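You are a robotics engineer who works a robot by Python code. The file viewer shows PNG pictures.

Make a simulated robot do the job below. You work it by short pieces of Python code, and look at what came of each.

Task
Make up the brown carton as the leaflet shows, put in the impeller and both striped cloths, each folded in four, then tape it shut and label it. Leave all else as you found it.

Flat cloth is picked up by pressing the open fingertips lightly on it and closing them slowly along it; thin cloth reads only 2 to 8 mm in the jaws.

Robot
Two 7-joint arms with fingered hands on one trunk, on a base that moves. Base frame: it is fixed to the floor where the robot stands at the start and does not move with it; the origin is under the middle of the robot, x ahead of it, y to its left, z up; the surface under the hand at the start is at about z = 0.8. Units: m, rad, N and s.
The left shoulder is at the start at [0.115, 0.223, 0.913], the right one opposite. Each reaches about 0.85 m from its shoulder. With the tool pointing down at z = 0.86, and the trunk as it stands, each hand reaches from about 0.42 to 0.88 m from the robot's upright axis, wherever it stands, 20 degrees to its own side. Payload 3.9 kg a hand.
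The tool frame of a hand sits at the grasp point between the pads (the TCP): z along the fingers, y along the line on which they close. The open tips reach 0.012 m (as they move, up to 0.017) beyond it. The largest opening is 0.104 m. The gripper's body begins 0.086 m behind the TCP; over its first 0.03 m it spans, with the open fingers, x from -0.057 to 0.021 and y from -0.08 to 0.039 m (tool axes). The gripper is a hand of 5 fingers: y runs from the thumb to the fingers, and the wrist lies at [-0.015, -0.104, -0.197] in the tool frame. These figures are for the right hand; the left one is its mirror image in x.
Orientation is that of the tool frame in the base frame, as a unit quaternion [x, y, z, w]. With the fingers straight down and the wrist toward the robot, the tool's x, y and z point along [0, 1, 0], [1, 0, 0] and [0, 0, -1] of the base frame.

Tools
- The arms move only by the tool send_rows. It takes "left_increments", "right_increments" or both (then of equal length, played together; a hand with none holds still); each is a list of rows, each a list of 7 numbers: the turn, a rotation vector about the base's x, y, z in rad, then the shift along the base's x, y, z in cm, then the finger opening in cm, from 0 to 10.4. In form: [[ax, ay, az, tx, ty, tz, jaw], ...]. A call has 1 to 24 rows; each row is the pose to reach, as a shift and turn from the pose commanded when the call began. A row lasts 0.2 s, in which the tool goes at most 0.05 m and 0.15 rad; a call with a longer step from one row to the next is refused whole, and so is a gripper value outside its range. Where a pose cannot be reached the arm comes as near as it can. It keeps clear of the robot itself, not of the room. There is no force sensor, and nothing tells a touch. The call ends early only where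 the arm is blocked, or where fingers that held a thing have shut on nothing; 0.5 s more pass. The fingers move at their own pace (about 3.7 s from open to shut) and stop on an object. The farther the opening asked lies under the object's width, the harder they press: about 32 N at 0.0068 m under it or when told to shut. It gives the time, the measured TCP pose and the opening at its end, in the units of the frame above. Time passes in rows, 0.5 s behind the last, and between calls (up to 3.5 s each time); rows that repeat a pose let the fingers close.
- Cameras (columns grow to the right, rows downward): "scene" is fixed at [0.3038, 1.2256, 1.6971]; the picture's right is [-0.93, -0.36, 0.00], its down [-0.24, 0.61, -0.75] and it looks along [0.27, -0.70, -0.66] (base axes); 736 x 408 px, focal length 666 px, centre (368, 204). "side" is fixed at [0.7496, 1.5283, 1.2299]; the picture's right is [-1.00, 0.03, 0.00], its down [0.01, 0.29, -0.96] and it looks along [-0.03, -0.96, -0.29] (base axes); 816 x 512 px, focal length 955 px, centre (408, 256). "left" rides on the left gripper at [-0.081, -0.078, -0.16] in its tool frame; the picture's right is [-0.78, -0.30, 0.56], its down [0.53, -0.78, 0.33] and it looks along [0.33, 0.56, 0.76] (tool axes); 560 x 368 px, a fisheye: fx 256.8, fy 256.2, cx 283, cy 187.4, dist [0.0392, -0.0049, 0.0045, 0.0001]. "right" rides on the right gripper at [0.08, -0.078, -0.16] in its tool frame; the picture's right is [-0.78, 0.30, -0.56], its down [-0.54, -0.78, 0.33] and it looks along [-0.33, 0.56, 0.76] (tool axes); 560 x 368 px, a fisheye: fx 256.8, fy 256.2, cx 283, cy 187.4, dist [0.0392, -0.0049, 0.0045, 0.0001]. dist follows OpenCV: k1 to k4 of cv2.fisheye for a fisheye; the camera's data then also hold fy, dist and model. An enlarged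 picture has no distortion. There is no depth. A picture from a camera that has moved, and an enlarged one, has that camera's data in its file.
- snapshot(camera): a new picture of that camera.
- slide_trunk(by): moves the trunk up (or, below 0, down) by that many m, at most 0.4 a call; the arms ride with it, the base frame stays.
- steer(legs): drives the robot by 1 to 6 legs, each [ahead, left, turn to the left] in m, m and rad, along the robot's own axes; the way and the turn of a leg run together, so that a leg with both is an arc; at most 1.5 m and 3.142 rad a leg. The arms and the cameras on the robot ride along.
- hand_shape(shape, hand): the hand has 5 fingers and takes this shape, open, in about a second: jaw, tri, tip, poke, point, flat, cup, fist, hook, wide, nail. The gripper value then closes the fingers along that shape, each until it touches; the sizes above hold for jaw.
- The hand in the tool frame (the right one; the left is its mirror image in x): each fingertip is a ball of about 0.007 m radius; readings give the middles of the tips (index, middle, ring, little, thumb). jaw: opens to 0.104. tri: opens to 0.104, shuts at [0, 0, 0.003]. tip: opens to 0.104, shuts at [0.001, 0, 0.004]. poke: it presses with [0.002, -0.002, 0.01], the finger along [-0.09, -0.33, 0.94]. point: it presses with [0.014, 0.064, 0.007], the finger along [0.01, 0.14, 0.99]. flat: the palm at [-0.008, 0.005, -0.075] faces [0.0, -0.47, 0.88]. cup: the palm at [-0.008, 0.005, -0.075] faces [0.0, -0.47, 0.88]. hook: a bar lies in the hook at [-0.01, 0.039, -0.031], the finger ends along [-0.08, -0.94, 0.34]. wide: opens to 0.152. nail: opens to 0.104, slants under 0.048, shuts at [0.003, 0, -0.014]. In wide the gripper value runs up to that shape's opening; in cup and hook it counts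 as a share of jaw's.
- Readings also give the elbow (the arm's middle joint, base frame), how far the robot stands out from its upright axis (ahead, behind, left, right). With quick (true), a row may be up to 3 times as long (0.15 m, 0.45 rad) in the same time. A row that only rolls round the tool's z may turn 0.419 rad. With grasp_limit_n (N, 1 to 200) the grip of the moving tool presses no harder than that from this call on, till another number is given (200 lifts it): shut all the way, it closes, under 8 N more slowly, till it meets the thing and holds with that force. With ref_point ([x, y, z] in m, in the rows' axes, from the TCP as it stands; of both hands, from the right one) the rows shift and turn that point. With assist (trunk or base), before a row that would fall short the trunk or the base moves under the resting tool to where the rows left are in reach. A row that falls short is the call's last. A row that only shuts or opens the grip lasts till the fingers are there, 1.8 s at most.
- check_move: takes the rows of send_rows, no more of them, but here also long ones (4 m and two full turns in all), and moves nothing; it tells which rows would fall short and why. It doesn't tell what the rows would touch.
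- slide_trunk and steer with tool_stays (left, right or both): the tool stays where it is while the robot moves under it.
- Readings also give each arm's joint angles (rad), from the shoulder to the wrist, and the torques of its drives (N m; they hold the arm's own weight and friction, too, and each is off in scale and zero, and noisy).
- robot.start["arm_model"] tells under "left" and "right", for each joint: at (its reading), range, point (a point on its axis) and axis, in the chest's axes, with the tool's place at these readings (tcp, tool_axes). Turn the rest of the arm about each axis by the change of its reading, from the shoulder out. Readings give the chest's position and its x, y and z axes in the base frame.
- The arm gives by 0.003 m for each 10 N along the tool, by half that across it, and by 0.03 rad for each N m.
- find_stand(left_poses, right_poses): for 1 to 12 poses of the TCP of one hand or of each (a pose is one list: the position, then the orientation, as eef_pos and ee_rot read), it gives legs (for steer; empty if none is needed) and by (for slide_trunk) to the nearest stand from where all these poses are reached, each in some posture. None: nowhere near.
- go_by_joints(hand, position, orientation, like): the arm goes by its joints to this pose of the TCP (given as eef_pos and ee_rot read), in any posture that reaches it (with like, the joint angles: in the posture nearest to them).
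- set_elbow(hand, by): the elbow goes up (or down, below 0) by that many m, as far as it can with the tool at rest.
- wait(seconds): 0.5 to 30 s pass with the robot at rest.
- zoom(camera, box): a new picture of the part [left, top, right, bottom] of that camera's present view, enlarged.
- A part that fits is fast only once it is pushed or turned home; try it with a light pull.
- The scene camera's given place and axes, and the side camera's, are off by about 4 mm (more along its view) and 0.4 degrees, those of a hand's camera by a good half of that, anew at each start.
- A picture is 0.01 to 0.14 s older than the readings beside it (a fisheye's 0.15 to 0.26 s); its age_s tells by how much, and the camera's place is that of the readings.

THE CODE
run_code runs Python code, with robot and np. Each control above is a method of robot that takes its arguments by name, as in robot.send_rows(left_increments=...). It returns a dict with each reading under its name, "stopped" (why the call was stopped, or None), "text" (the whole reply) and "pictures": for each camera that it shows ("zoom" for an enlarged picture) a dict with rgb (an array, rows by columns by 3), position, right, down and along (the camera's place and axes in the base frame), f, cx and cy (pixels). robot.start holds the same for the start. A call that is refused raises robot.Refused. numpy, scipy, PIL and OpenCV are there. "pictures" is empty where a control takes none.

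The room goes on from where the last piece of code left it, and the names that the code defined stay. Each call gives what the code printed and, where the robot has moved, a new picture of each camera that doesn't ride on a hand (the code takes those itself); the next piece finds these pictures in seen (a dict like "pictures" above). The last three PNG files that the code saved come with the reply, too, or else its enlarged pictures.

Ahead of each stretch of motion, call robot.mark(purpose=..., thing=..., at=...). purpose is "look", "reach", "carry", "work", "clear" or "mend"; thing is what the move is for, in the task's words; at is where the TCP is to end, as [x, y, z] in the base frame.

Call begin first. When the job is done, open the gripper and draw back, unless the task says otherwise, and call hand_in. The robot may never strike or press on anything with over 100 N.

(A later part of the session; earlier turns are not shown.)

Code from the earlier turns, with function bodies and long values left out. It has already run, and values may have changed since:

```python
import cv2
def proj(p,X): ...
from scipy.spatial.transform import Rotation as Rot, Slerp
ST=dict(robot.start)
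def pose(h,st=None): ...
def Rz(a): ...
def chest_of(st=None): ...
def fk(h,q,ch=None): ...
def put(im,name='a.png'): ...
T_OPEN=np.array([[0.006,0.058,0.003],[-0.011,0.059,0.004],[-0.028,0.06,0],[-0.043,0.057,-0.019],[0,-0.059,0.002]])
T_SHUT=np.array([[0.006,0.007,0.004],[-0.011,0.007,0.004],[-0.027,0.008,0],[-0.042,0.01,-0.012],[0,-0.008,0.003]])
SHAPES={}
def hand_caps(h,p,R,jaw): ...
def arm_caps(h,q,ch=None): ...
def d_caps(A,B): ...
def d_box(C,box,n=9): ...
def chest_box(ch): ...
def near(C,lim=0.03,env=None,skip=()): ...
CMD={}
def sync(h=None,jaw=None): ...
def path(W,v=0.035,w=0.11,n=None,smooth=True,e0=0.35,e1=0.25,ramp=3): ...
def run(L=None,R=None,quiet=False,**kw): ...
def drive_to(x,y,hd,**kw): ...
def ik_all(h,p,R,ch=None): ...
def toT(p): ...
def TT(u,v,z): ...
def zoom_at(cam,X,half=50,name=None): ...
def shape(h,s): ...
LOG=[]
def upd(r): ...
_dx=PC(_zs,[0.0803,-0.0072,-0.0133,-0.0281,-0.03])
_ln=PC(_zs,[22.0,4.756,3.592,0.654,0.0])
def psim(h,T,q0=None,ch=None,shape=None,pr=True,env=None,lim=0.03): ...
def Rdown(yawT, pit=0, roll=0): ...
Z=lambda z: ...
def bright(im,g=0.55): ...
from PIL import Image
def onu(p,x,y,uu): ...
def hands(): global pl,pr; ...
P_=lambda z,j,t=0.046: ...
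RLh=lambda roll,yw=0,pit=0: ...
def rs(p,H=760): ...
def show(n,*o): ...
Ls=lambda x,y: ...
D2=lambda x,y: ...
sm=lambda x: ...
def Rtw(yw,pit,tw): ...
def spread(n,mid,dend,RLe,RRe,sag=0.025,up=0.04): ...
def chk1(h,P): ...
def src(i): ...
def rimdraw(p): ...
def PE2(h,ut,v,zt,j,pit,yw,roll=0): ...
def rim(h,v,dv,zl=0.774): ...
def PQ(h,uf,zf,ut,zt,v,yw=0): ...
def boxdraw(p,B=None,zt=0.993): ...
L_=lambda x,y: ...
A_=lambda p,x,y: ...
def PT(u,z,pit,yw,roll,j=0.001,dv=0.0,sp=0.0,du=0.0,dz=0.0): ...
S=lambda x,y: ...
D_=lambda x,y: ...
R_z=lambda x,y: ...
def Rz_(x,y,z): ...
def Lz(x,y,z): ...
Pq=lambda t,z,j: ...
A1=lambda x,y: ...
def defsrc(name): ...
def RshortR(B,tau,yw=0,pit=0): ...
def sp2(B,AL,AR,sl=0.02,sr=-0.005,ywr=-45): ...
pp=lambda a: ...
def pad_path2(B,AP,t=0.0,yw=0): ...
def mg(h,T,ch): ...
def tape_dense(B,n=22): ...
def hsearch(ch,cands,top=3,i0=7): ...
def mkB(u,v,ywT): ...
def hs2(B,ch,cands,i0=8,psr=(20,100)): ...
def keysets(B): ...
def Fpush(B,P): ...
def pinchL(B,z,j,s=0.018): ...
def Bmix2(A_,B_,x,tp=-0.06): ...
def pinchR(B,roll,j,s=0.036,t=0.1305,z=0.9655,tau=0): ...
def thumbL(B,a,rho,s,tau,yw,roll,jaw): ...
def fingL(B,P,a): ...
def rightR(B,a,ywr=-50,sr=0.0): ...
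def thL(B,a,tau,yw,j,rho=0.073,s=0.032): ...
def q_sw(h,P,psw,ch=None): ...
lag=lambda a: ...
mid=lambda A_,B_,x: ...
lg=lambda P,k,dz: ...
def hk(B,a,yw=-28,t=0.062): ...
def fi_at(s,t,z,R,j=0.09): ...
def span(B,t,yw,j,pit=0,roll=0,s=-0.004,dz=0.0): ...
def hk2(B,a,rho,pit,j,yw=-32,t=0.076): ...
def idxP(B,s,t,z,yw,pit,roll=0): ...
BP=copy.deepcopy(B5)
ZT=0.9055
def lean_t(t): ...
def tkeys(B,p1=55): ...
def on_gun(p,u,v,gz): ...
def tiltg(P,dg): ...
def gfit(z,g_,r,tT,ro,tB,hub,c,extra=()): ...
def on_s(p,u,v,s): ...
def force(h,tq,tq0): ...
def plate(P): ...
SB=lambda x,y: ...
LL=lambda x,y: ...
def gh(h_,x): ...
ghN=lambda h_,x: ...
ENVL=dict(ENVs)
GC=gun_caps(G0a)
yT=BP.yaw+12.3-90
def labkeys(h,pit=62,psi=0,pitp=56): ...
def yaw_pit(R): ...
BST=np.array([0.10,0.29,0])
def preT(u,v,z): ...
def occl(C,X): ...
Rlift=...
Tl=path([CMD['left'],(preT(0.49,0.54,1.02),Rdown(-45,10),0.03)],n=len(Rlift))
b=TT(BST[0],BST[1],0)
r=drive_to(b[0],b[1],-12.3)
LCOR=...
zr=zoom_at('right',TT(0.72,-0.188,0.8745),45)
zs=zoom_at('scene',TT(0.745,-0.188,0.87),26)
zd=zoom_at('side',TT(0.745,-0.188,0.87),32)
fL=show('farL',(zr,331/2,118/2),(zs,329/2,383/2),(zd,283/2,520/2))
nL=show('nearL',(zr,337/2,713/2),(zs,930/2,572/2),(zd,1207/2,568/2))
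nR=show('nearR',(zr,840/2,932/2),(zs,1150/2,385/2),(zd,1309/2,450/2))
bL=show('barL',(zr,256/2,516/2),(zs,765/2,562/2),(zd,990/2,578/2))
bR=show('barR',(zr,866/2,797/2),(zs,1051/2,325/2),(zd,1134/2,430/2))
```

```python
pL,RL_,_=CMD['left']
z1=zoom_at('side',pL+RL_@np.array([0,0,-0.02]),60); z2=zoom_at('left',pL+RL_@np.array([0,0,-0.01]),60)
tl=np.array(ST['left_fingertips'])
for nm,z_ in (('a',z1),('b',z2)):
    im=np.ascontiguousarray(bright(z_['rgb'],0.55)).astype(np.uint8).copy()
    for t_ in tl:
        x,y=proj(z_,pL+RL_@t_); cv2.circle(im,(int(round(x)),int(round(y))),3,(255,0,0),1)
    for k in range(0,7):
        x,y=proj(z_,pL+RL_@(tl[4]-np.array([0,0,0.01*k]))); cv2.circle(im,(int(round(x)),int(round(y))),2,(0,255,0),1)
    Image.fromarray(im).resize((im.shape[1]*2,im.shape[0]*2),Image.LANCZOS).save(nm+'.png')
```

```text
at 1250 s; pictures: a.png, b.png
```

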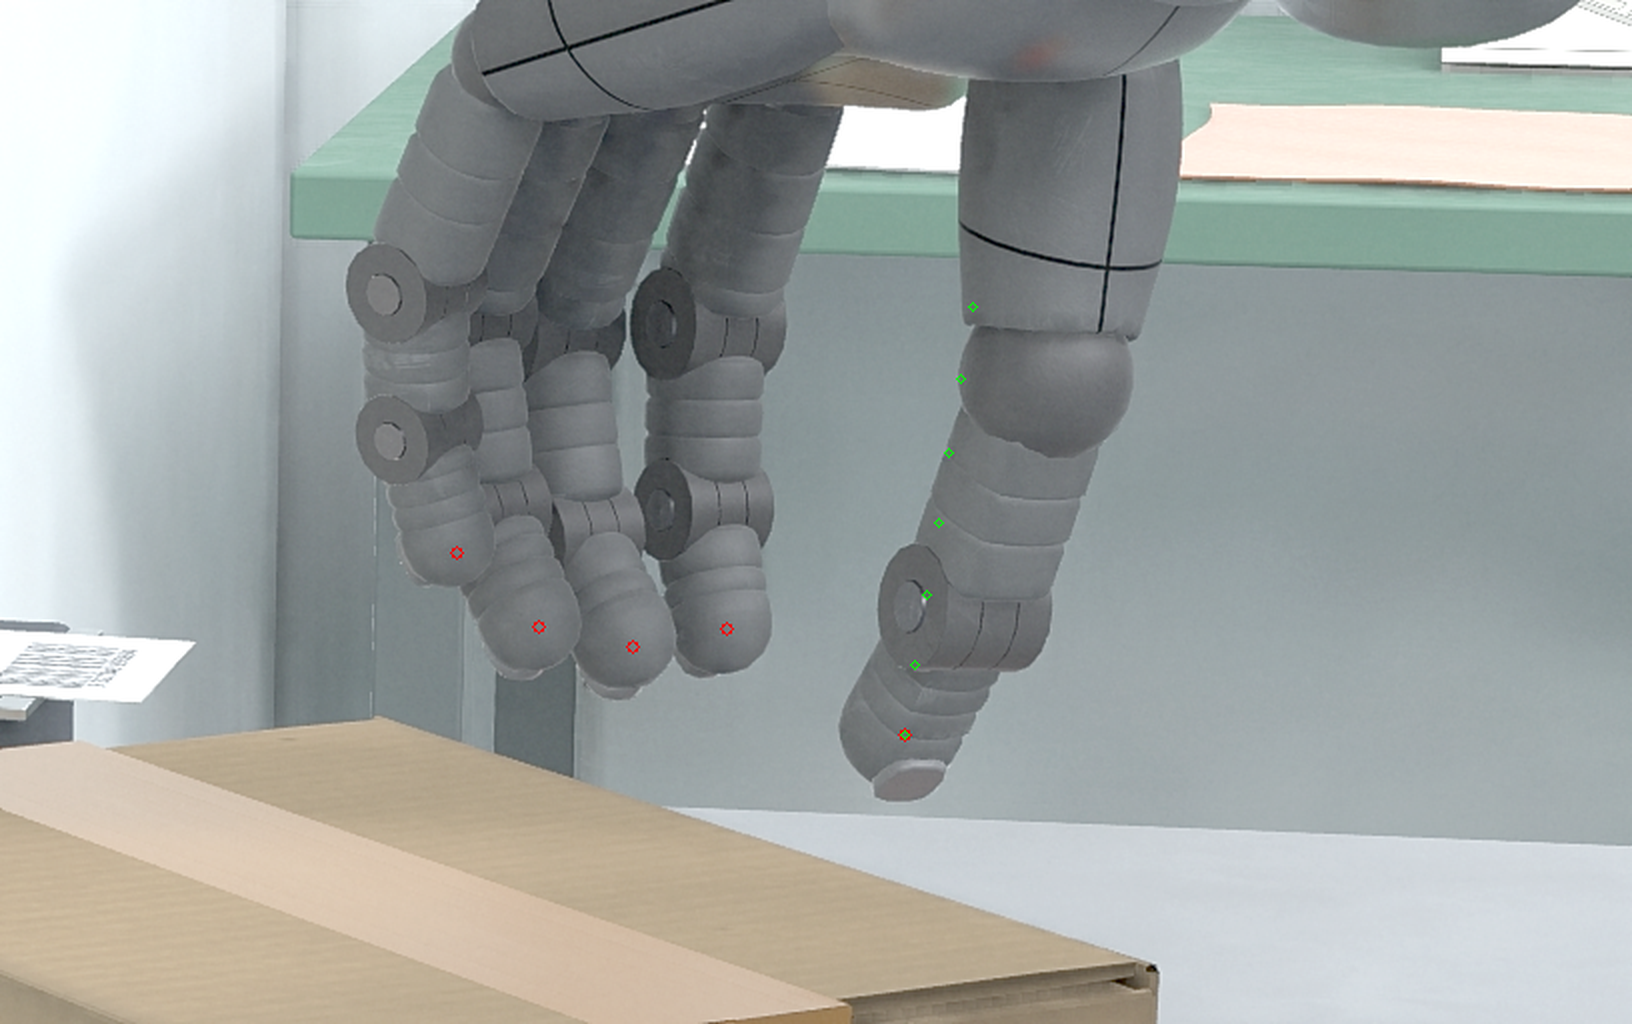

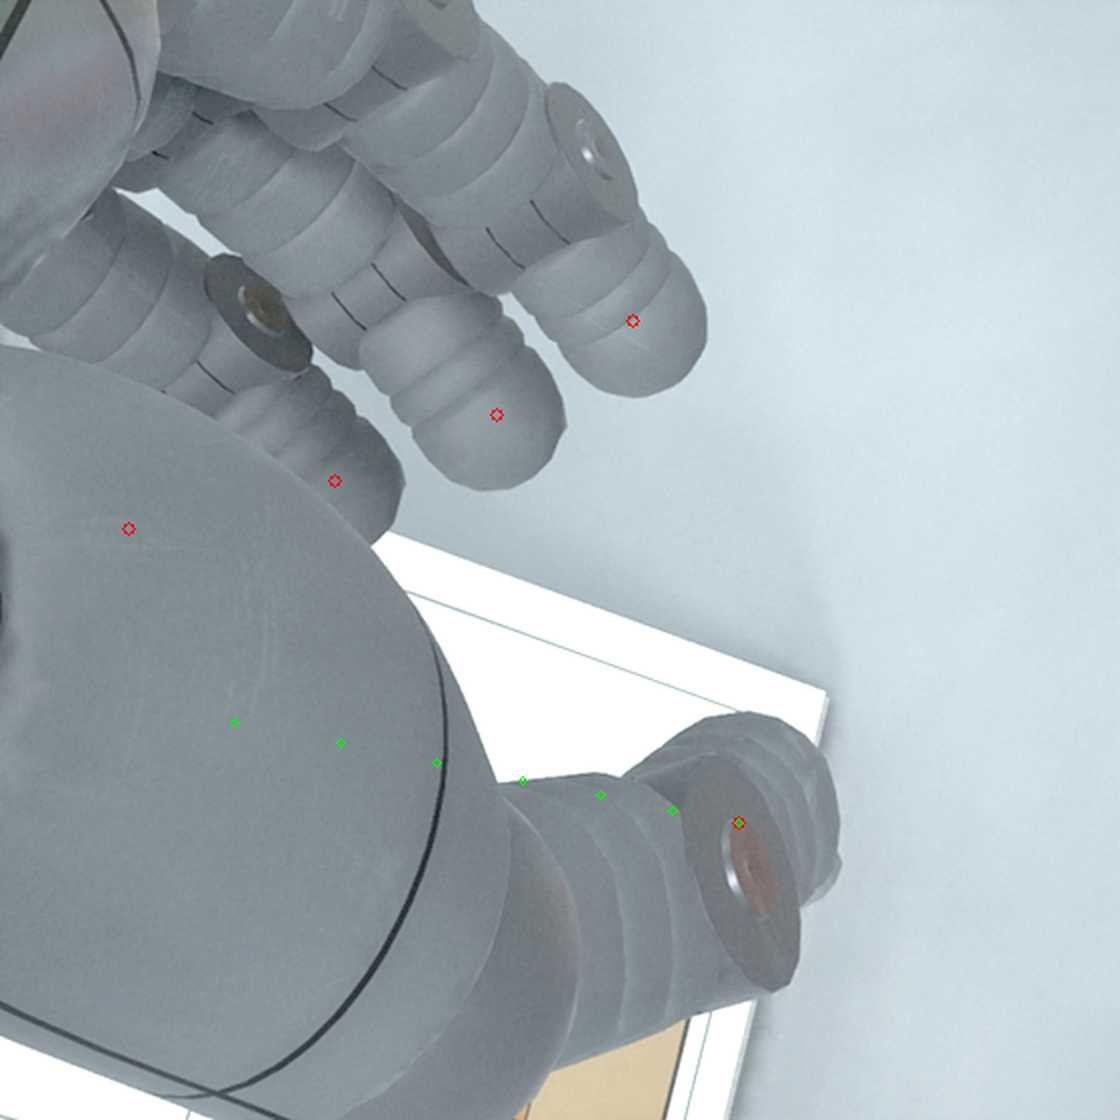

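```python
print(list(SHAPES.keys()))
ENVL['block']=(TT(0.778,-0.186,0.837),Rz(-12.3),np.array([0.056,0.056,0.037]))
PIT=62; RPK=Rdown(0,PIT); VL=-0.1868
PPK=TT(0.7025,VL,0.8745); PPRE=TT(0.662,VL,0.8755)
Tin=path([CMD['right'],(TT(0.635,-0.16,0.93),Rdown(1,58),0.05),(PPRE,RPK,0.03)],v=0.022,w=0.1)
print(len(Tin))
o1=psim('right',Tin,env=ENVL,lim=0.05)
T2=path([Tin[-1],(PPK,RPK,0.03)],n=4); o2=psim('right',T2,q0=o1[-1][0],env=ENVL,lim=0.05)
q=o2[-1][0]; _,_,pts,axs=fk('right',q); print('wrist',toT(pts[5]).round(3),'J6 axis',toT(axs[5]).round(2),'elbow',toT(pts[3]).round(3))
print([ (i,round(float(d_box([c],ENVL['table'])),3)) for i,c in enumerate(o2[-1][1]) if d_box([c],ENVL['table'])<0.05])
for pitp in (50,56,62):
    Kk=[(PPK,RPK,0.0),(TT(0.68,-0.18,0.96),RPK,0),(TT(0.64,-0.05,1.02),Rdown(-20,pitp),0),(BP.P(-0.046,0.035,0.99),Rdown(yT,pitp),0),(BP.P(-0.046,0.046,ZT+0.02),Rdown(yT,pitp),0),(BP.P(-0.046,0.085,ZT+0.022),Rdown(yT,pitp),0.01)]
    T3=path(Kk,v=0.03,w=0.1); o3=psim('right',T3,q0=q,env=ENVL,lim=0.04); print('  gun',round(min(d_caps(C,GC) for _,C in o3),3),'elbow',toT(fk('right',o3[-1][0])[2][3]).round(3),'chest',round(min(d_box(C[-4:-1],chest_box(chest_of())) for _,C in o3),3))
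print(chk1('right',Tin+T2))
```

```text
['flat', 'jaw', 'wide', 'tip']
12
right n 12 ikerr 0.0000 margin -0.00 (J7 row 11) elbow z min 1.026 q [ 0.28  1.05 -0.71  1.29 -1.85 -0.66  3.01] {'table': (0.027, 11), 'block': (0.042, 11)}
right n 4 ikerr 0.0000 margin -0.09 (J7 row 3) elbow z min 1.018 q [ 0.46  0.97 -0.81  1.13 -1.93 -0.62  3.09] {'table': (0.027, 0), 'block': (0.011, 3)}
wrist [ 0.479 -0.202  0.875] J6 axis [-0.01  1.    0.05] elbow [ 0.212 -0.192  1.018]
[(9, 0.045), (13, 0.043), (15, 0.028), (16, 0.03)]
right n 23 ikerr 0.0000 margin -0.11 (J6 row 17) elbow z min 0.892 q [ 0.41 -0.02 -1.08  1.72 -1.35 -2.05  1.22] {'table': (0.028, 22), 'block': (0.014, 0), 'box': (0.002, 20)}
  gun 0.076 elbow [0.245 0.095 0.892] chest 0.066
right n 23 ikerr 0.0000 margin -0.06 (J7 row 0) elbow z min 0.886 q [ 0.34 -0.04 -1.05  1.66 -1.49 -1.96  1.24] {'table': (0.023, 21), 'block': (0.014, 0), 'box': (0.002, 20)}
  gun 0.057 elbow [0.226 0.101 0.886] chest 0.063
right n 23 ikerr 0.0000 margin -0.06 (J7 row 0) elbow z min 0.881 q [ 0.29 -0.06 -1.03  1.6  -1.61 -1.9   1.28] {'table': (0.019, 22), 'block': (0.014, 0), 'box': (0.001, 20)}
  gun 0.04 elbow [0.212 0.106 0.881] chest 0.062
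right hand would fall short: row 16 (row 16: joint 7 at its end (1 is at the shoulder); short by 0.005 m and 0.0 rad; another posture of the arm reaches the last pose; with assist the robot looks for a place from which the rows are in reach)
at 1250 s; pictures: scene, side
```

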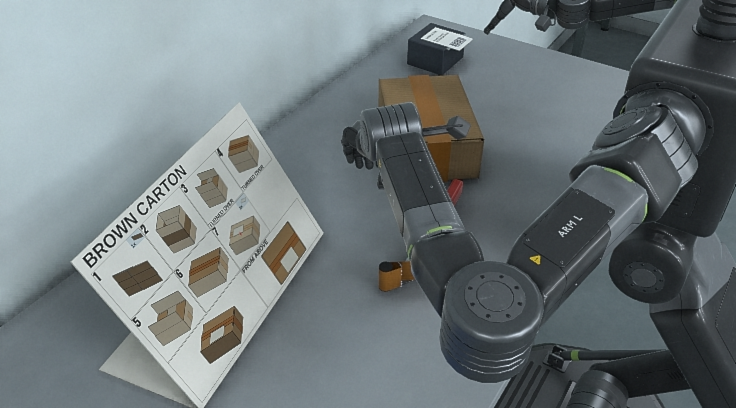

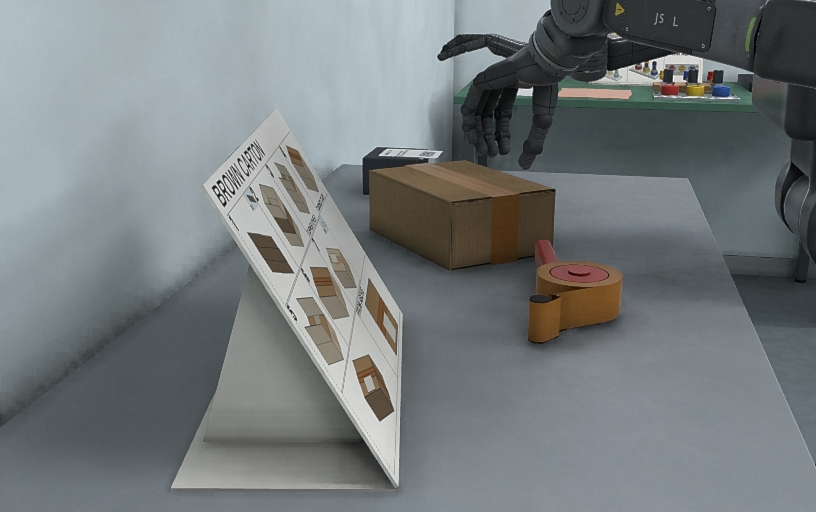

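```python
def swtab(h,P,ch=None,sel=None):
    s=ik_all(h,P[0],P[1],ch)
    if s is None: print('none'); return
    Q,m,el,ps=s
    for i in np.argsort(ps,kind='stable'):
        if round(ps[i])%12==0 and m[i]>0.05 and ps[i]<100: print(round(ps[i]),Q[i].round(2),round(m[i],2),toT(el[i]).round(3))
print('now',np.round(ST['right_joint angles'],2),toT(fk('right',np.array(ST['right_joint angles']))[2][3]).round(3)); swtab('right',CMD['right'])
print('pick'); swtab('right',(PPK,RPK))
print('place'); swtab('right',(BP.P(-0.046,0.046,ZT+0.02),Rdown(yT,58)))
```

```text
now [ 0.38  1.42 -0.65  2.05 -0.5  -0.55  1.87] [ 0.154 -0.253  1.139]
0 [ 0.26  0.15  0.51  2.04 -2.41  0.95  2.64] 0.36 [0.209 0.009 0.884]
0 [ 0.26  0.15  0.51  2.04  0.74 -0.95 -0.5 ] 0.47 [0.209 0.009 0.884]
12 [ 0.19  0.31  0.41  2.04 -2.42  0.83  2.82] 0.18 [ 0.184 -0.038  0.89 ]
12 [ 0.19  0.31  0.41  2.04  0.72 -0.83 -0.32] 0.47 [ 0.184 -0.038  0.89 ]
24 [ 0.12  0.47  0.31  2.04  0.67 -0.71 -0.12] 0.47 [ 0.163 -0.084  0.906]
36 [ 0.07  0.63  0.22  2.04  0.58 -0.6   0.13] 0.47 [ 0.147 -0.129  0.932]
48 [ 0.03  0.8   0.12  2.04 -2.73  0.51 -2.7 ] 0.13 [ 0.137 -0.169  0.967]
48 [ 0.03  0.8   0.12  2.04  0.41 -0.51  0.44] 0.47 [ 0.137 -0.169  0.967]
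60 [ 0.01  0.97  0.02  2.04  0.17 -0.46  0.82] 0.47 [ 0.134 -0.203  1.008]
72 [ 0.03  1.15 -0.12  2.04 -0.11 -0.45  1.24] 0.47 [ 0.137 -0.229  1.055]
84 [ 0.14  1.31 -0.35  2.04  2.78  0.49 -1.5 ] 0.09 [ 0.146 -0.246  1.105]
84 [ 0.14  1.31 -0.35  2.04 -0.36 -0.49  1.64] 0.47 [ 0.146 -0.246  1.105]
96 [ 0.74  1.45 -1.05  2.04  2.6   0.58 -1.18] 0.27 [ 0.162 -0.255  1.156]
96 [ 0.74  1.45 -1.05  2.04 -0.55 -0.58  1.96] 0.47 [ 0.162 -0.255  1.156]
pick
0 [ 0.36  0.26  0.59  1.13 -1.26  0.65  1.32] 0.66 [ 0.235 -0.024  0.902]
0 [ 0.36  0.26  0.59  1.13  1.88 -0.65 -1.82] 0.66 [ 0.235 -0.024  0.902]
12 [ 0.31  0.35  0.42  1.13 -1.02  0.54  1.24] 0.75 [ 0.218 -0.051  0.905]
12 [ 0.31  0.35  0.42  1.13  2.12 -0.54 -1.9 ] 0.74 [ 0.218 -0.051  0.905]
24 [ 0.27  0.45  0.26  1.13 -0.71  0.46  1.08] 0.85 [ 0.205 -0.078  0.913]
24 [ 0.27  0.45  0.26  1.13  2.44 -0.46 -2.06] 0.43 [ 0.205 -0.078  0.913]
36 [ 0.25  0.56  0.09  1.13 -0.31  0.4   0.83] 0.96 [ 0.197 -0.106  0.927]
48 [ 0.25  0.67 -0.09  1.13  0.15  0.39  0.53] 1.07 [ 0.193 -0.132  0.944]
60 [ 0.27  0.77 -0.29  1.13  0.57  0.43  0.26] 1.09 [ 0.194 -0.155  0.966]
60 [ 0.27  0.77 -0.29  1.13 -2.57 -0.43 -2.88] 0.12 [ 0.194 -0.155  0.966]
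72 [ 0.34  0.87 -0.51  1.13  0.91  0.51  0.07] 1.09 [ 0.2   -0.175  0.989]
84 [ 0.44  0.96 -0.78  1.13  1.18  0.61 -0.04] 1.09 [ 0.211 -0.19   1.015]
96 [ 0.6   1.02 -1.09  1.13  1.4   0.72 -0.09] 1.09 [ 0.226 -0.201  1.041]
place
0 [ 0.16 -0.15 -0.75  1.66  1.45  1.61 -1.86] 0.25 [0.172 0.131 0.875]
0 [ 0.16 -0.15 -0.75  1.66 -1.69 -1.61  1.28] 0.25 [0.172 0.131 0.875]
12 [ 0.26 -0.05 -0.89  1.66  1.58  1.77 -1.87] 0.23 [0.205 0.1   0.879]
12 [ 0.26 -0.05 -0.89  1.66 -1.56 -1.77  1.27] 0.23 [0.205 0.1   0.879]
24 [ 0.39  0.04 -1.03  1.66  1.72  1.93 -1.86] 0.07 [0.241 0.074 0.889]
24 [ 0.39  0.04 -1.03  1.66 -1.42 -1.93  1.28] 0.07 [0.241 0.074 0.889]
at 1250 s; pictures: none, as the robot has not moved
```

```python
def jsim(h,q0,q1,jaw,n=12,env=None,lim=0.06):
    w={}; P=[]
    for a in np.linspace(0,1,n):
        q=np.array(q0)*(1-a)+np.array(q1)*a; p,R_,_,_=fk(h,q); P.append(toT(p))
        for k,v in near(hand_caps(h,p,R_,jaw)+arm_caps(h,q),lim,env).items(): w[k]=min(w.get(k,9),v)
    return w,np.array(P)
def qbest(h,P,like):
    Q,m,el,ps=ik_all(h,P[0],P[1]); i=np.argmin(((Q-like)**2).sum(1)); return Q[i]
qnow=np.array(ST['right_joint angles'])
for psi in (0,12,20,26):
    Rk=Rdown(psi,62); fw=TT(np.cos(np.radians(psi)),np.sin(np.radians(psi)),0)
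    Pk=TT(0.701,VL,0.8745)+0.0017*fw; Pa=(Pk-0.055*fw+Z(0.045),Rk,0.104)
    Q,m,el,ps=ik_all('right',Pa[0],Pa[1]); sel=(Q[:,5]>0)&(np.abs(ps-30)<3.1); i=np.where(sel)[0][m[sel].argmax()]; qa=Q[i]
    w,P=jsim('right',qnow,qa,0.104,env=ENVL); print('psi',psi,'qa',qa.round(2),w,'zmin',P[:,2].min().round(3))
    T1=path([Pa,(Pk-0.04*fw+Z(0.001),Rk,0.03),(Pk,Rk,0.03)],v=0.015); o1=psim('right',T1,q0=qa,env=ENVL,lim=0.04)
    Kk=[(Pk,Rk,0.0),(TT(0.68,-0.19,0.96),Rk,0),(TT(0.64,-0.05,1.02),Rdown(psi-20,60),0),(BP.P(-0.046,0.035,0.99),Rdown(yT+psi,58),0),(BP.P(-0.046,0.046,ZT+0.02),Rdown(yT+psi,58),0),(BP.P(-0.046,0.085,ZT+0.022),Rdown(yT+psi,58),0.01)]
    T3=path(Kk,v=0.03,w=0.1); o3=psim('right',T3,q0=o1[-1][0],env=ENVL,lim=0.04); Q3=np.array([o[0] for o in o3])
    print('  gun',round(min(d_caps(C,GC) for _,C in o3),3),'elbow',toT(fk('right',o3[-1][0])[2][3]).round(3),'maxstep',np.abs(np.diff(Q3,axis=0)).max().round(2),'minJ6',Q3[:,5].min().round(2))
```

```text
psi 0 qa [ 0.05  0.49  0.35  1.48 -0.94  0.35  1.44] {'table': 0.048} zmin 0.92
right n 9 ikerr 0.0000 margin 0.79 (J2 row 7) elbow z min 0.897 q [ 0.29  0.39  0.36  1.13 -0.91  0.51  1.19] {'table': (0.01, 5), 'block': (0.011, 8)}
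right n 23 ikerr 0.0000 margin 0.25 (J2 row 22) elbow z min 0.876 q [ 0.18 -0.15 -0.88  1.64 -1.69 -1.75  1.26] {'table': (0.017, 15), 'block': (0.014, 0), 'box': (0.001, 21)}
  gun 0.051 elbow [0.178 0.133 0.877] maxstep 0.29 minJ6 -1.75
psi 12 qa [ 0.15  0.56  0.38  1.27 -0.92  0.69  1.45] {'table': 0.054} zmin 0.92
right n 9 ikerr 0.0000 margin 0.88 (J4 row 8) elbow z min 0.919 q [ 0.38  0.49  0.32  0.92 -0.89  0.79  1.23] {'table': (0.01, 5), 'block': (0.011, 8)}
right n 23 ikerr 0.0000 margin 0.31 (J4 row 13) elbow z min 0.870 q [ 0.17  0.02 -0.98  1.81 -1.55 -1.66  1.25] {'table': (0.013, 18), 'block': (0.012, 0), 'box': (0.001, 21)}
  gun 0.08 elbow [0.175 0.08  0.87 ] maxstep 0.31 minJ6 -1.66
psi 20 qa [ 0.26  0.63  0.36  1.07 -0.89  0.92  1.43] {'table': 0.054} zmin 0.92
right n 9 ikerr 0.0000 margin 0.67 (J4 row 8) elbow z min 0.941 q [ 0.5   0.56  0.26  0.7  -0.89  1.    1.21] {'table': (0.01, 5), 'block': (0.011, 8)}
right n 23 ikerr 0.0000 margin 0.27 (J4 row 13) elbow z min 0.870 q [ 0.17  0.12 -1.02  1.91 -1.47 -1.58  1.26] {'table': (0.014, 22), 'block': (0.012, 0), 'box': (0.001, 21)}
  gun 0.089 elbow [0.172 0.046 0.87 ] maxstep 0.33 minJ6 -1.58
psi 26 qa [ 0.37  0.68  0.31  0.88 -0.87  1.09  1.39] {'table': 0.054} zmin 0.92
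right n 9 ikerr 0.0000 margin 0.40 (J4 row 8) elbow z min 0.962 q [ 0.66  0.61  0.2   0.43 -0.9   1.2   1.15] {'table': (0.011, 4), 'block': (0.011, 7)}
right n 23 ikerr 0.0000 margin 0.24 (J4 row 14) elbow z min 0.873 q [ 0.16  0.2  -1.04  1.98 -1.41 -1.51  1.27] {'table': (0.017, 22), 'block': (0.011, 0), 'box': (0.001, 21)}
  gun 0.097 elbow [0.17  0.02  0.873] maxstep 0.35 minJ6 -1.51
at 1250 s; pictures: none, as the robot has not moved
```

```python
cz=np.array([r['chest position'][2] for r in LOG if 'chest position' in r]); print(cz.min(),cz.max()); print([ (z,round(float(_ln(z)),3),round(float(_dx(z)),3)) for z in (1.1,1.15,1.19,1.22,1.25,1.3)])
ch0=chest_of()
for dz in (0,0.04,0.08):
  ch=(ch0[0]+Z(dz),ch0[1])
  for psi,sw in ((0,48),(10,48)):
    Rk=Rdown(psi,61); fw=TT(np.cos(np.radians(psi)),np.sin(np.radians(psi)),0)
    Pk=TT(0.701,VL,0.8745)+0.0017*fw; Pa=(Pk-0.055*fw+Z(0.04),Rk,0.104)
    Q,m,el,ps=ik_all('right',Pa[0],Pa[1],ch); sel=(Q[:,5]>0)&(np.abs(ps-sw)<3.1); i=np.where(sel)[0][m[sel].argmax()]; qa=Q[i]
    print('dz',dz,'psi',psi,'qa',qa.round(2))
    T1=path([Pa,(Pk-0.04*fw+Z(0.001),Rk,0.03),(Pk,Rk,0.03)],v=0.015); o1=psim('right',T1,q0=qa,ch=ch,env=ENVL,lim=0.04)
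    Kk=[(Pk,Rk,0.0),(TT(0.68,-0.19,0.96),Rk,0),(TT(0.64,-0.05,1.0),Rdown(psi-20,60),0),(BP.P(-0.046,0.035,0.99),Rdown(yT+psi,60),0),(BP.P(-0.046,0.046,ZT+0.02),Rdown(yT+psi,60),0),(BP.P(-0.046,0.085,ZT+0.022),Rdown(yT+psi,60),0.01)]
    T3=path(Kk,v=0.03,w=0.1); o3=psim('right',T3,q0=o1[-1][0],ch=ch,env=ENVL,lim=0.04); Q3=np.array([o[0] for o in o3])
    print('  gun',round(min(d_caps(C,GC) for _,C in o3),3),'elbow',toT(fk('right',o3[-1][0],ch)[2][3]).round(3),'maxstep',np.abs(np.diff(Q3,axis=0)).max().round(2))
```

```text
1.1257 1.2288
[(1.1, 6.543, 0.002), (1.15, 3.477, -0.014), (1.19, 1.752, -0.023), (1.22, 0.817, -0.027), (1.25, 0.285, -0.029), (1.3, 0.052, -0.03)]
dz 0 psi 0 qa [-0.01  0.69  0.14  1.47 -0.11  0.23  0.8 ]
right n 9 ikerr 0.0000 margin 1.01 (J2 row 8) elbow z min 0.929 q [ 0.24  0.61  0.01  1.14 -0.15  0.36  0.74] {'table': (0.019, 5), 'block': (0.011, 8)}
right n 23 ikerr 0.0000 margin -0.11 (J2 row 17) elbow z min 0.867 q [-0.06 -0.4  -0.59  1.62 -2.05 -1.4   1.39] {'table': (0.017, 9), 'block': (0.013, 0), 'box': (0.001, 21)}
  gun 0.046 elbow [0.106 0.206 0.895] maxstep 0.3
dz 0 psi 10 qa [ 0.07  0.73  0.16  1.3  -0.47  0.5   1.19]
right n 9 ikerr 0.0000 margin 0.94 (J4 row 8) elbow z min 0.939 q [ 0.33  0.62  0.05  0.98 -0.5   0.62  1.07] {'table': (0.015, 5), 'block': (0.011, 8)}
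right n 23 ikerr 0.0000 margin 0.22 (J2 row 17) elbow z min 0.865 q [-0.02 -0.16 -0.77  1.77 -1.81 -1.41  1.31] {'table': (0.021, 14), 'block': (0.012, 0), 'box': (0.001, 21)}
  gun 0.071 elbow [0.116 0.136 0.871] maxstep 0.21
dz 0.04 psi 0 qa [0.02 0.65 0.09 1.35 0.   0.33 0.65]
right n 9 ikerr 0.0000 margin 0.94 (J4 row 8) elbow z min 0.965 q [ 0.29  0.58 -0.04  0.98 -0.04  0.49  0.62] {'table': (0.021, 6), 'block': (0.011, 8)}
right n 23 ikerr 0.0000 margin -0.96 (J2 row 17) elbow z min 0.907 q [-0.1  -1.24  0.5   1.51 -0.28  1.03 -0.72] {'table': (0.031, 0), 'block': (0.013, 0), 'box': (0.001, 21)}
  gun 0.062 elbow [0.117 0.375 1.115] maxstep 0.25
dz 0.04 psi 10 qa [ 0.1   0.69  0.11  1.17 -0.36  0.59  1.04]
right n 9 ikerr 0.0000 margin 0.75 (J4 row 8) elbow z min 0.976 q [ 0.39  0.59  0.    0.78 -0.4   0.74  0.92] {'table': (0.017, 4), 'block': (0.011, 8)}
right n 23 ikerr 0.0000 margin -0.02 (J2 row 17) elbow z min 0.905 q [-0.16 -0.32 -0.57  1.65 -2.04 -1.21  1.52] {'table': (0.027, 0), 'block': (0.012, 0), 'box': (0.001, 21)}
  gun 0.073 elbow [0.074 0.182 0.927] maxstep 0.29
dz 0.08 psi 0 qa [0.06 0.62 0.04 1.2  0.06 0.45 0.56]
right n 9 ikerr 0.0000 margin 0.72 (J4 row 8) elbow z min 1.002 q [ 0.36  0.54 -0.1   0.75 -0.    0.65  0.55] {'table': (0.022, 6), 'block': (0.011, 8)}
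right n 23 ikerr 0.0000 margin -0.83 (J2 row 17) elbow z min 0.946 q [-0.11 -1.06  0.4   1.38 -0.06  1.08 -0.82] {'table': (0.032, 0), 'block': (0.013, 0), 'box': (0.001, 21)}
  gun 0.061 elbow [0.11  0.351 1.106] maxstep 0.19
dz 0.08 psi 10 qa [ 0.16  0.66  0.05  1.01 -0.29  0.69  0.91]
right n 9 ikerr 0.0000 margin 0.43 (J4 row 8) elbow z min 1.015 q [ 0.52  0.55 -0.06  0.46 -0.34  0.92  0.79] {'table': (0.018, 5), 'block': (0.011, 8)}
right n 23 ikerr 0.0000 margin -0.86 (J2 row 17) elbow z min 0.944 q [-0.22 -1.1   0.4   1.53 -0.32  0.9  -0.57] {'table': (0.028, 0), 'block': (0.012, 0), 'box': (0.001, 21)}
  gun 0.073 elbow [0.094 0.357 1.119] maxstep 0.26
at 1250 s; pictures: none, as the robot has not moved
```

```python
PSI_L=10; RPK=Rdown(PSI_L,61); FW=TT(np.cos(np.radians(PSI_L)),np.sin(np.radians(PSI_L)),0)
PPK=TT(0.701,VL,0.8745)+0.0017*FW; PA=(PPK-0.07*FW+Z(0.075),RPK,0.104)
robot.mark(purpose='reach',thing='label',at=[float(x) for x in PPK])
r=upd(robot.slide_trunk(by=0.035)); sync(); print(r['stopped'],chest_of()[0])
Q,m,el,ps_=ik_all('right',PA[0],PA[1]); sel=(Q[:,5]>0)&(np.abs(ps_-54)<3.1); qa=Q[np.where(sel)[0][m[sel].argmax()]]
w,P=jsim('right',ST['right_joint angles'],qa,0.104,env=ENVL,lim=0.08); print(qa.round(2),w); print(P[::3].round(3))
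T1=path([PA,(PPK-0.05*FW+Z(0.012),RPK,0.045),(PPK-0.034*FW+Z(0.001),RPK,0.03)],n=13); o1=psim('right',T1,q0=qa,env=ENVL,lim=0.04)
if min(list(w.values())+[1])>0.035:
    r=upd(robot.go_by_joints(hand='right',position=[float(x) for x in PA[0]],orientation=[float(x) for x in Rot.from_matrix(PA[1]).as_quat()],like=[float(x) for x in qa])); sync()
    print(r['stopped'],np.round(r['right_joint angles'],2),toT(CMD['right'][0]),CMD['right'][2])
    T1=path([CMD['right'],(PPK-0.05*FW+Z(0.012),RPK,0.045),(PPK-0.034*FW+Z(0.001),RPK,0.03)],n=13); o1=psim('right',T1,env=ENVL,lim=0.04)
    c=chk1('right',T1+[(PPK,RPK,0.03)]); print(c)
    wt=min(d_box(C,ENVL['table']) for _,C in o1)
    if 'every' in c and wt>0.012:
        r=run(R=T1); hands()
```

```text
None [0.1315 0.2707 1.2293]
[ 0.01  0.77  0.13  1.32 -0.32  0.49  1.1 ] {}
[[ 0.628 -0.079  1.066]
 [ 0.649 -0.117  1.053]
 [ 0.655 -0.154  1.026]
 [ 0.647 -0.185  0.984]]
right n 13 ikerr 0.0000 margin 0.89 (J4 row 12) elbow z min 0.976 q [ 0.24  0.63  0.03  0.92 -0.34  0.7   0.94] {'table': (0.018, 12), 'block': (0.034, 12)}
None [-0.    0.79  0.12  1.33 -0.26  0.48  1.06] [ 0.6338 -0.1985  0.9494] 0.104
right n 13 ikerr 0.0000 margin 0.89 (J4 row 12) elbow z min 0.979 q [ 0.24  0.65 -0.    0.92 -0.3   0.7   0.92] {'table': (0.018, 12), 'block': (0.034, 12)}
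every row is in reach
left p [0.5942 0.4254 1.0547] err mm [ 0.2  0.  -0.1] deg [-0.   0.1 -0. ] w 0.0304 q [0.637, 1.351, -0.524, 2.197, 1.539, -0.948, -0.066]
right p [ 0.613  -0.3312  0.875 ] err mm [ 0.2 -0.6 -0.5] deg [-0.1 -0.1  0.1] w 0.028 q [0.241, 0.646, 0.01, 0.923, -0.312, 0.703, 0.92]
at 1257 s; pictures: scene, side, h.png
```

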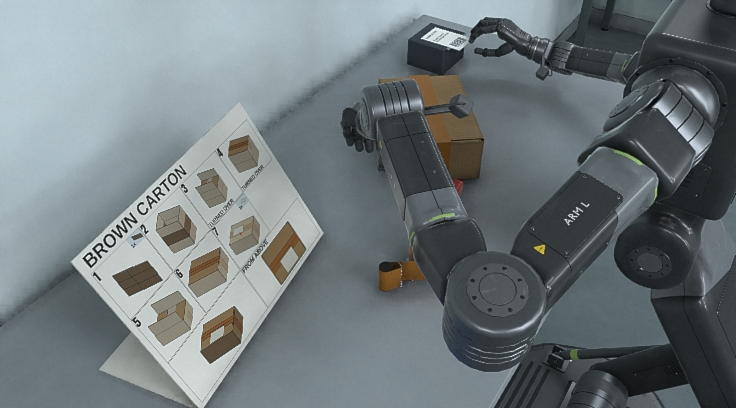

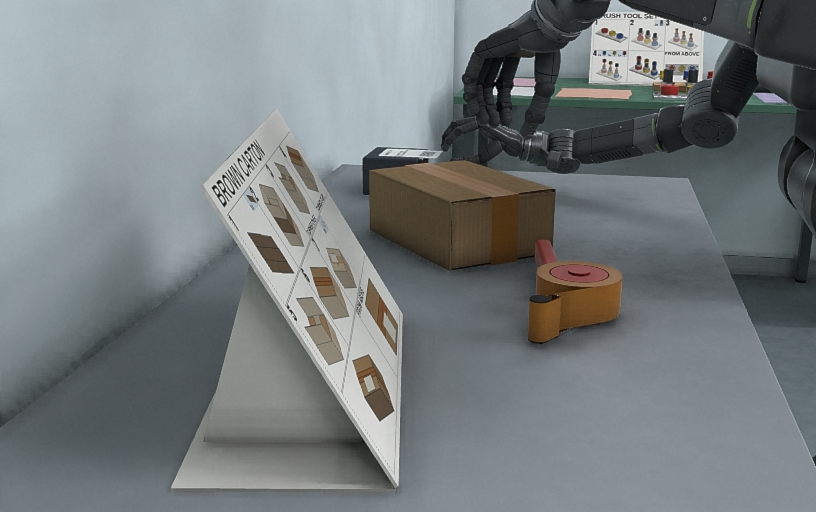

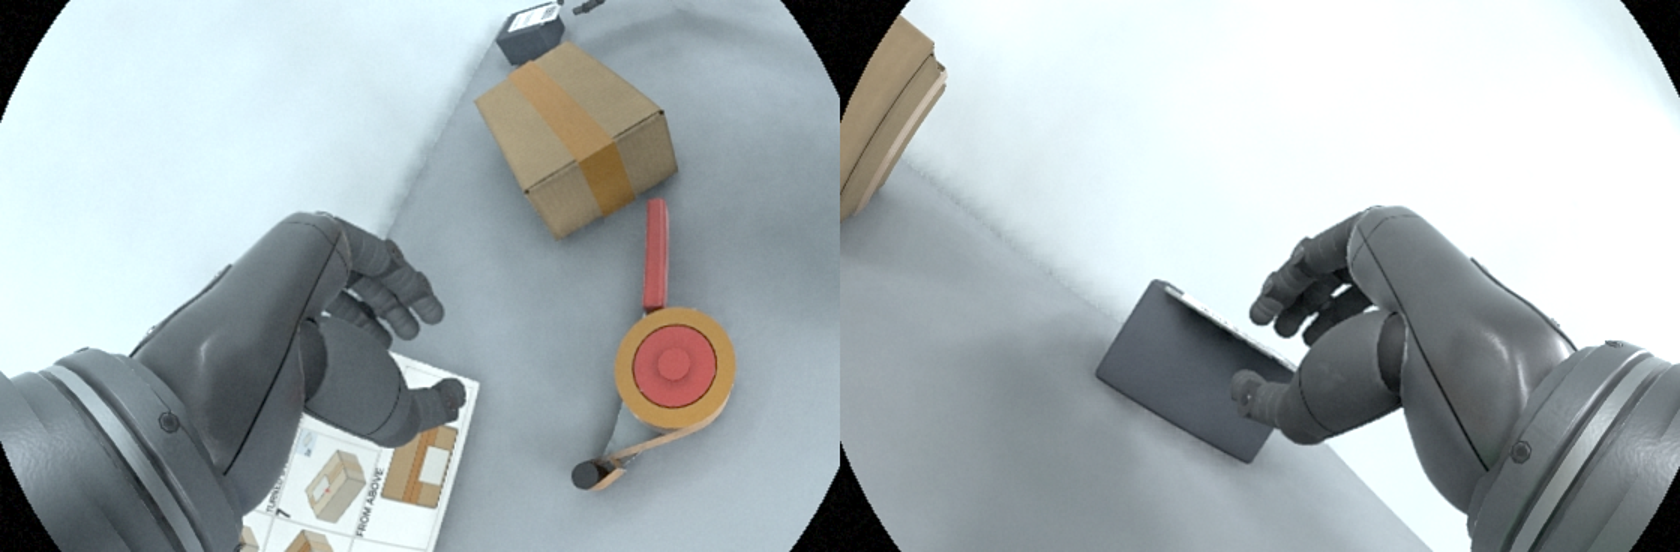

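```python
def ovl(z_,P=(),T=(),g=0.7,sc_=2):
    im=np.ascontiguousarray(bright(z_['rgb'],g)).astype(np.uint8); im=cv2.resize(im,None,fx=sc_,fy=sc_,interpolation=cv2.INTER_CUBIC)
    for X in P:
        x,y=(proj(z_,X)+0.5)*sc_-0.5; cv2.circle(im,(int(round(x)),int(round(y))),4,(255,0,0),1)
    for X in T:
        x,y=(proj(z_,X)+0.5)*sc_-0.5; cv2.circle(im,(int(round(x)),int(round(y))),4,(0,255,0),1)
    return im
def tipsW(h):
    p,R_=pose(h)[:2]; return [p+R_@np.array(t) for t in ST[h+'_fingertips']]
zr=zoom_at('right',TT(0.69,-0.18,0.872),65); zs=zoom_at('scene',TT(0.70,-0.188,0.87),26); zd=zoom_at('side',TT(0.70,-0.188,0.88),32)
tw=tipsW('right'); print(np.round([toT(t) for t in tw],4))
put(ovl(zr,[fL,nL,nR,bL,bR],tw),'a.png'); put(ovl(zs,[fL,nL,nR,bL,bR],tw),'b.png'); put(ovl(zd,[fL,nL,nR,bL,bR],tw),'c.png')
```

```text
[[ 0.6815 -0.1843  0.8898]
 [ 0.6842 -0.2014  0.8913]
 [ 0.6856 -0.2187  0.8956]
 [ 0.6789 -0.2342  0.9031]
 [ 0.6621 -0.1948  0.8578]]
at 1257 s; pictures: a.png, b.png, c.png
```

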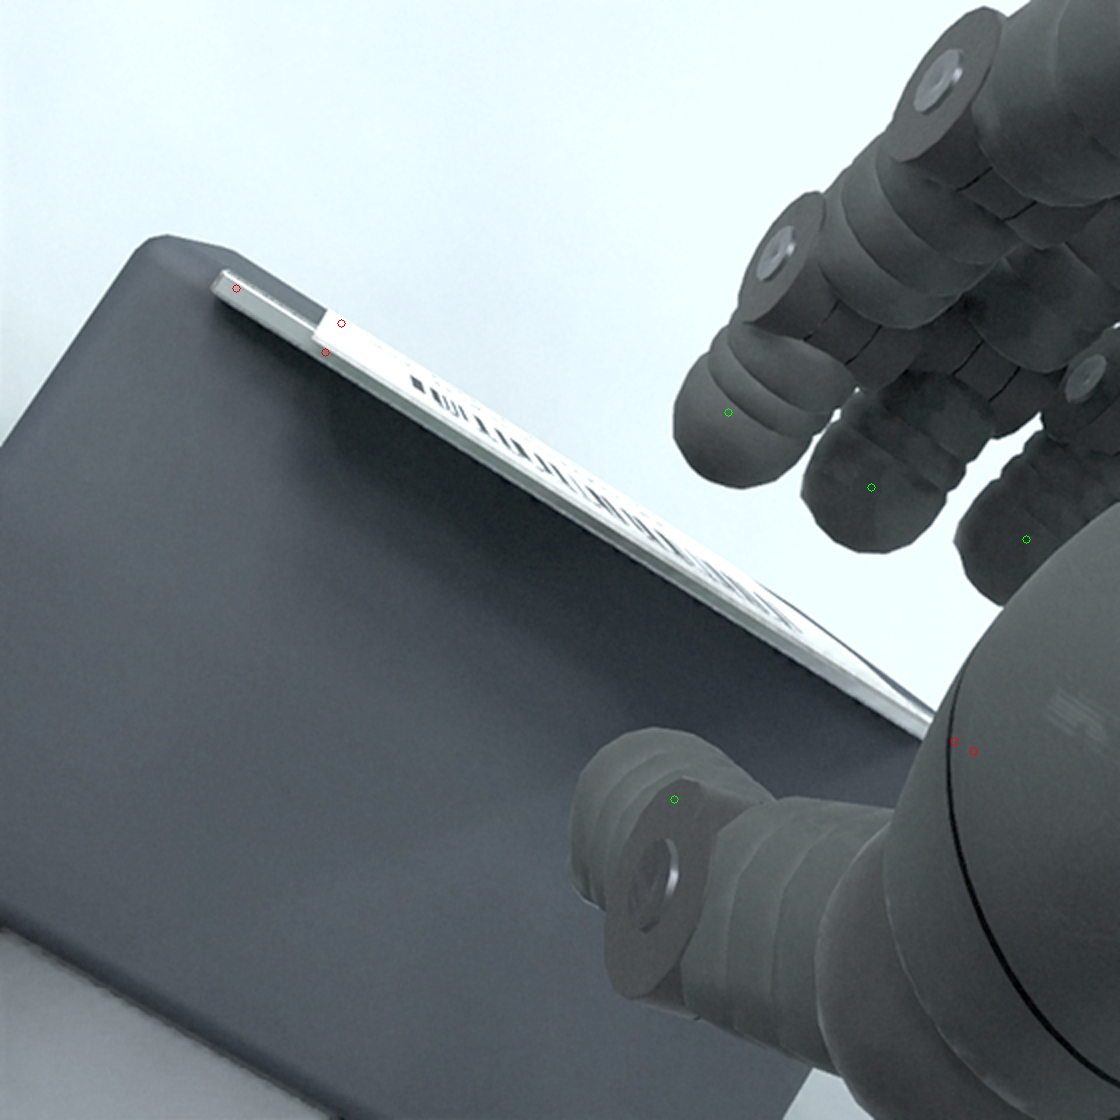

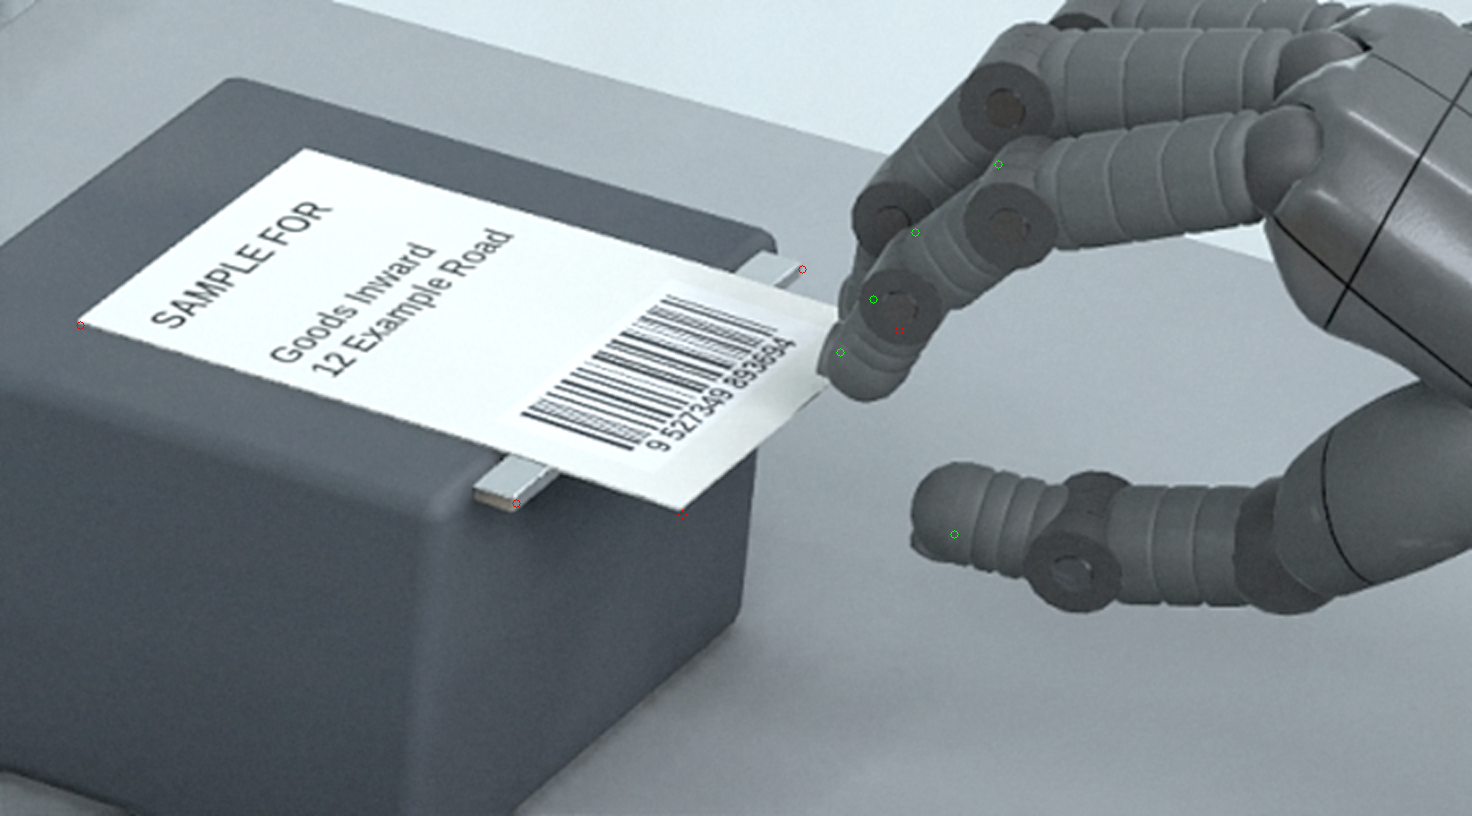

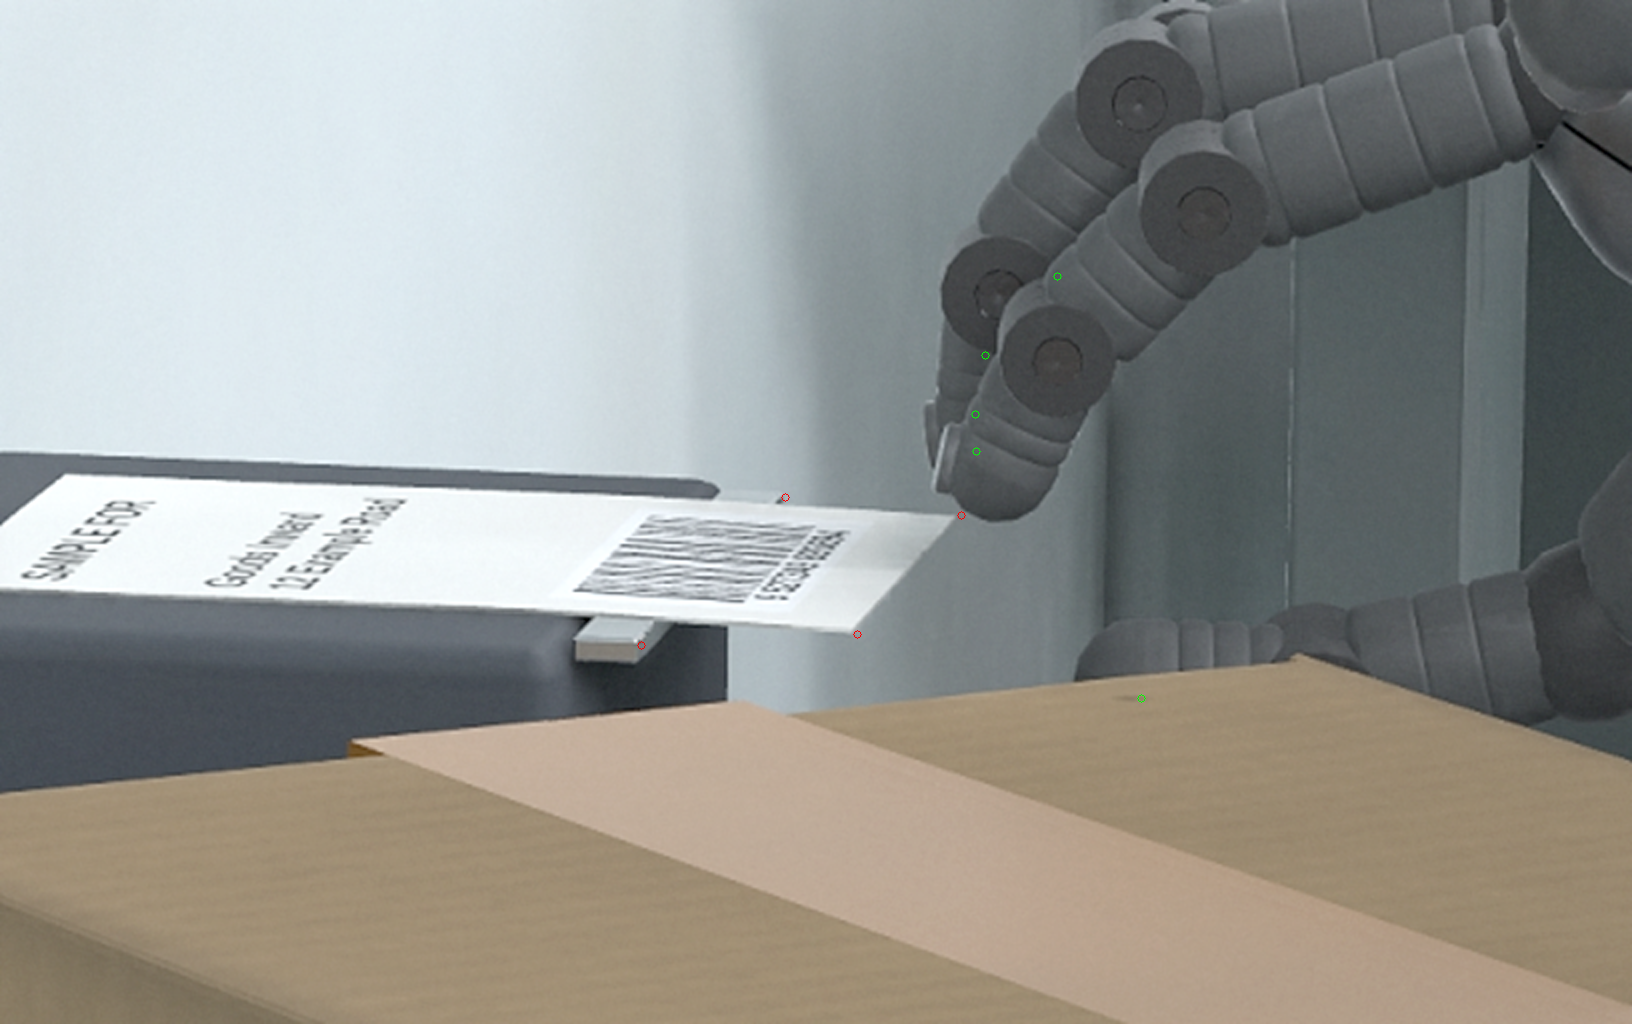

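```python
PPK2=PPK+0.0025*FW+Z(0.0003)
T2=path([CMD['right'],(PPK2,RPK,0.03)],n=5)+[(PPK2,RPK,0.03),(PPK2,RPK,0.0)]
c=chk1('right',T2); print(c)
tq0=np.array(ST['right_drive torques']) if 'right_drive torques' in ST else None
if 'every' in c:
    r=run(R=T2,grasp_limit_n=7); print(r['right_width'],r['right_fingertips'])
def labview(X=None,hr=65,hs=30,hd=36):
    global zr,zs,zd
    X=TT(0.735,-0.188,0.88) if X is None else X
    zr=zoom_at('right',X,hr); zs=zoom_at('scene',X,hs); zd=zoom_at('side',X,hd)
    put(ovl(zr),'a.png'); put(ovl(zs),'b.png'); put(ovl(zd),'c.png')
labview()
```

```text
every row is in reach
left p [0.5943 0.4256 1.0546] err mm [ 0.3  0.2 -0.2] deg [-0.   0.1 -0. ] w 0.0304 q [0.637, 1.351, -0.525, 2.197, 1.539, -0.948, -0.066]
right p [ 0.6496 -0.3318  0.8757] err mm [0.3 0.2 0.9] deg [-0.3 -0.2  0.2] w 0.0016 q [0.4, 0.609, -0.052, 0.761, -0.342, 0.738, 0.901]
0.0016 [[0.0061, 0.0112, 0.0042], [-0.0112, 0.011, 0.0043], [-0.0282, 0.0081, -0.0002], [-0.0419, 0.0055, -0.012], [0.0008, -0.0062, 0.0037]]
at 1259 s; pictures: scene, side, a.png, b.png, c.png
```

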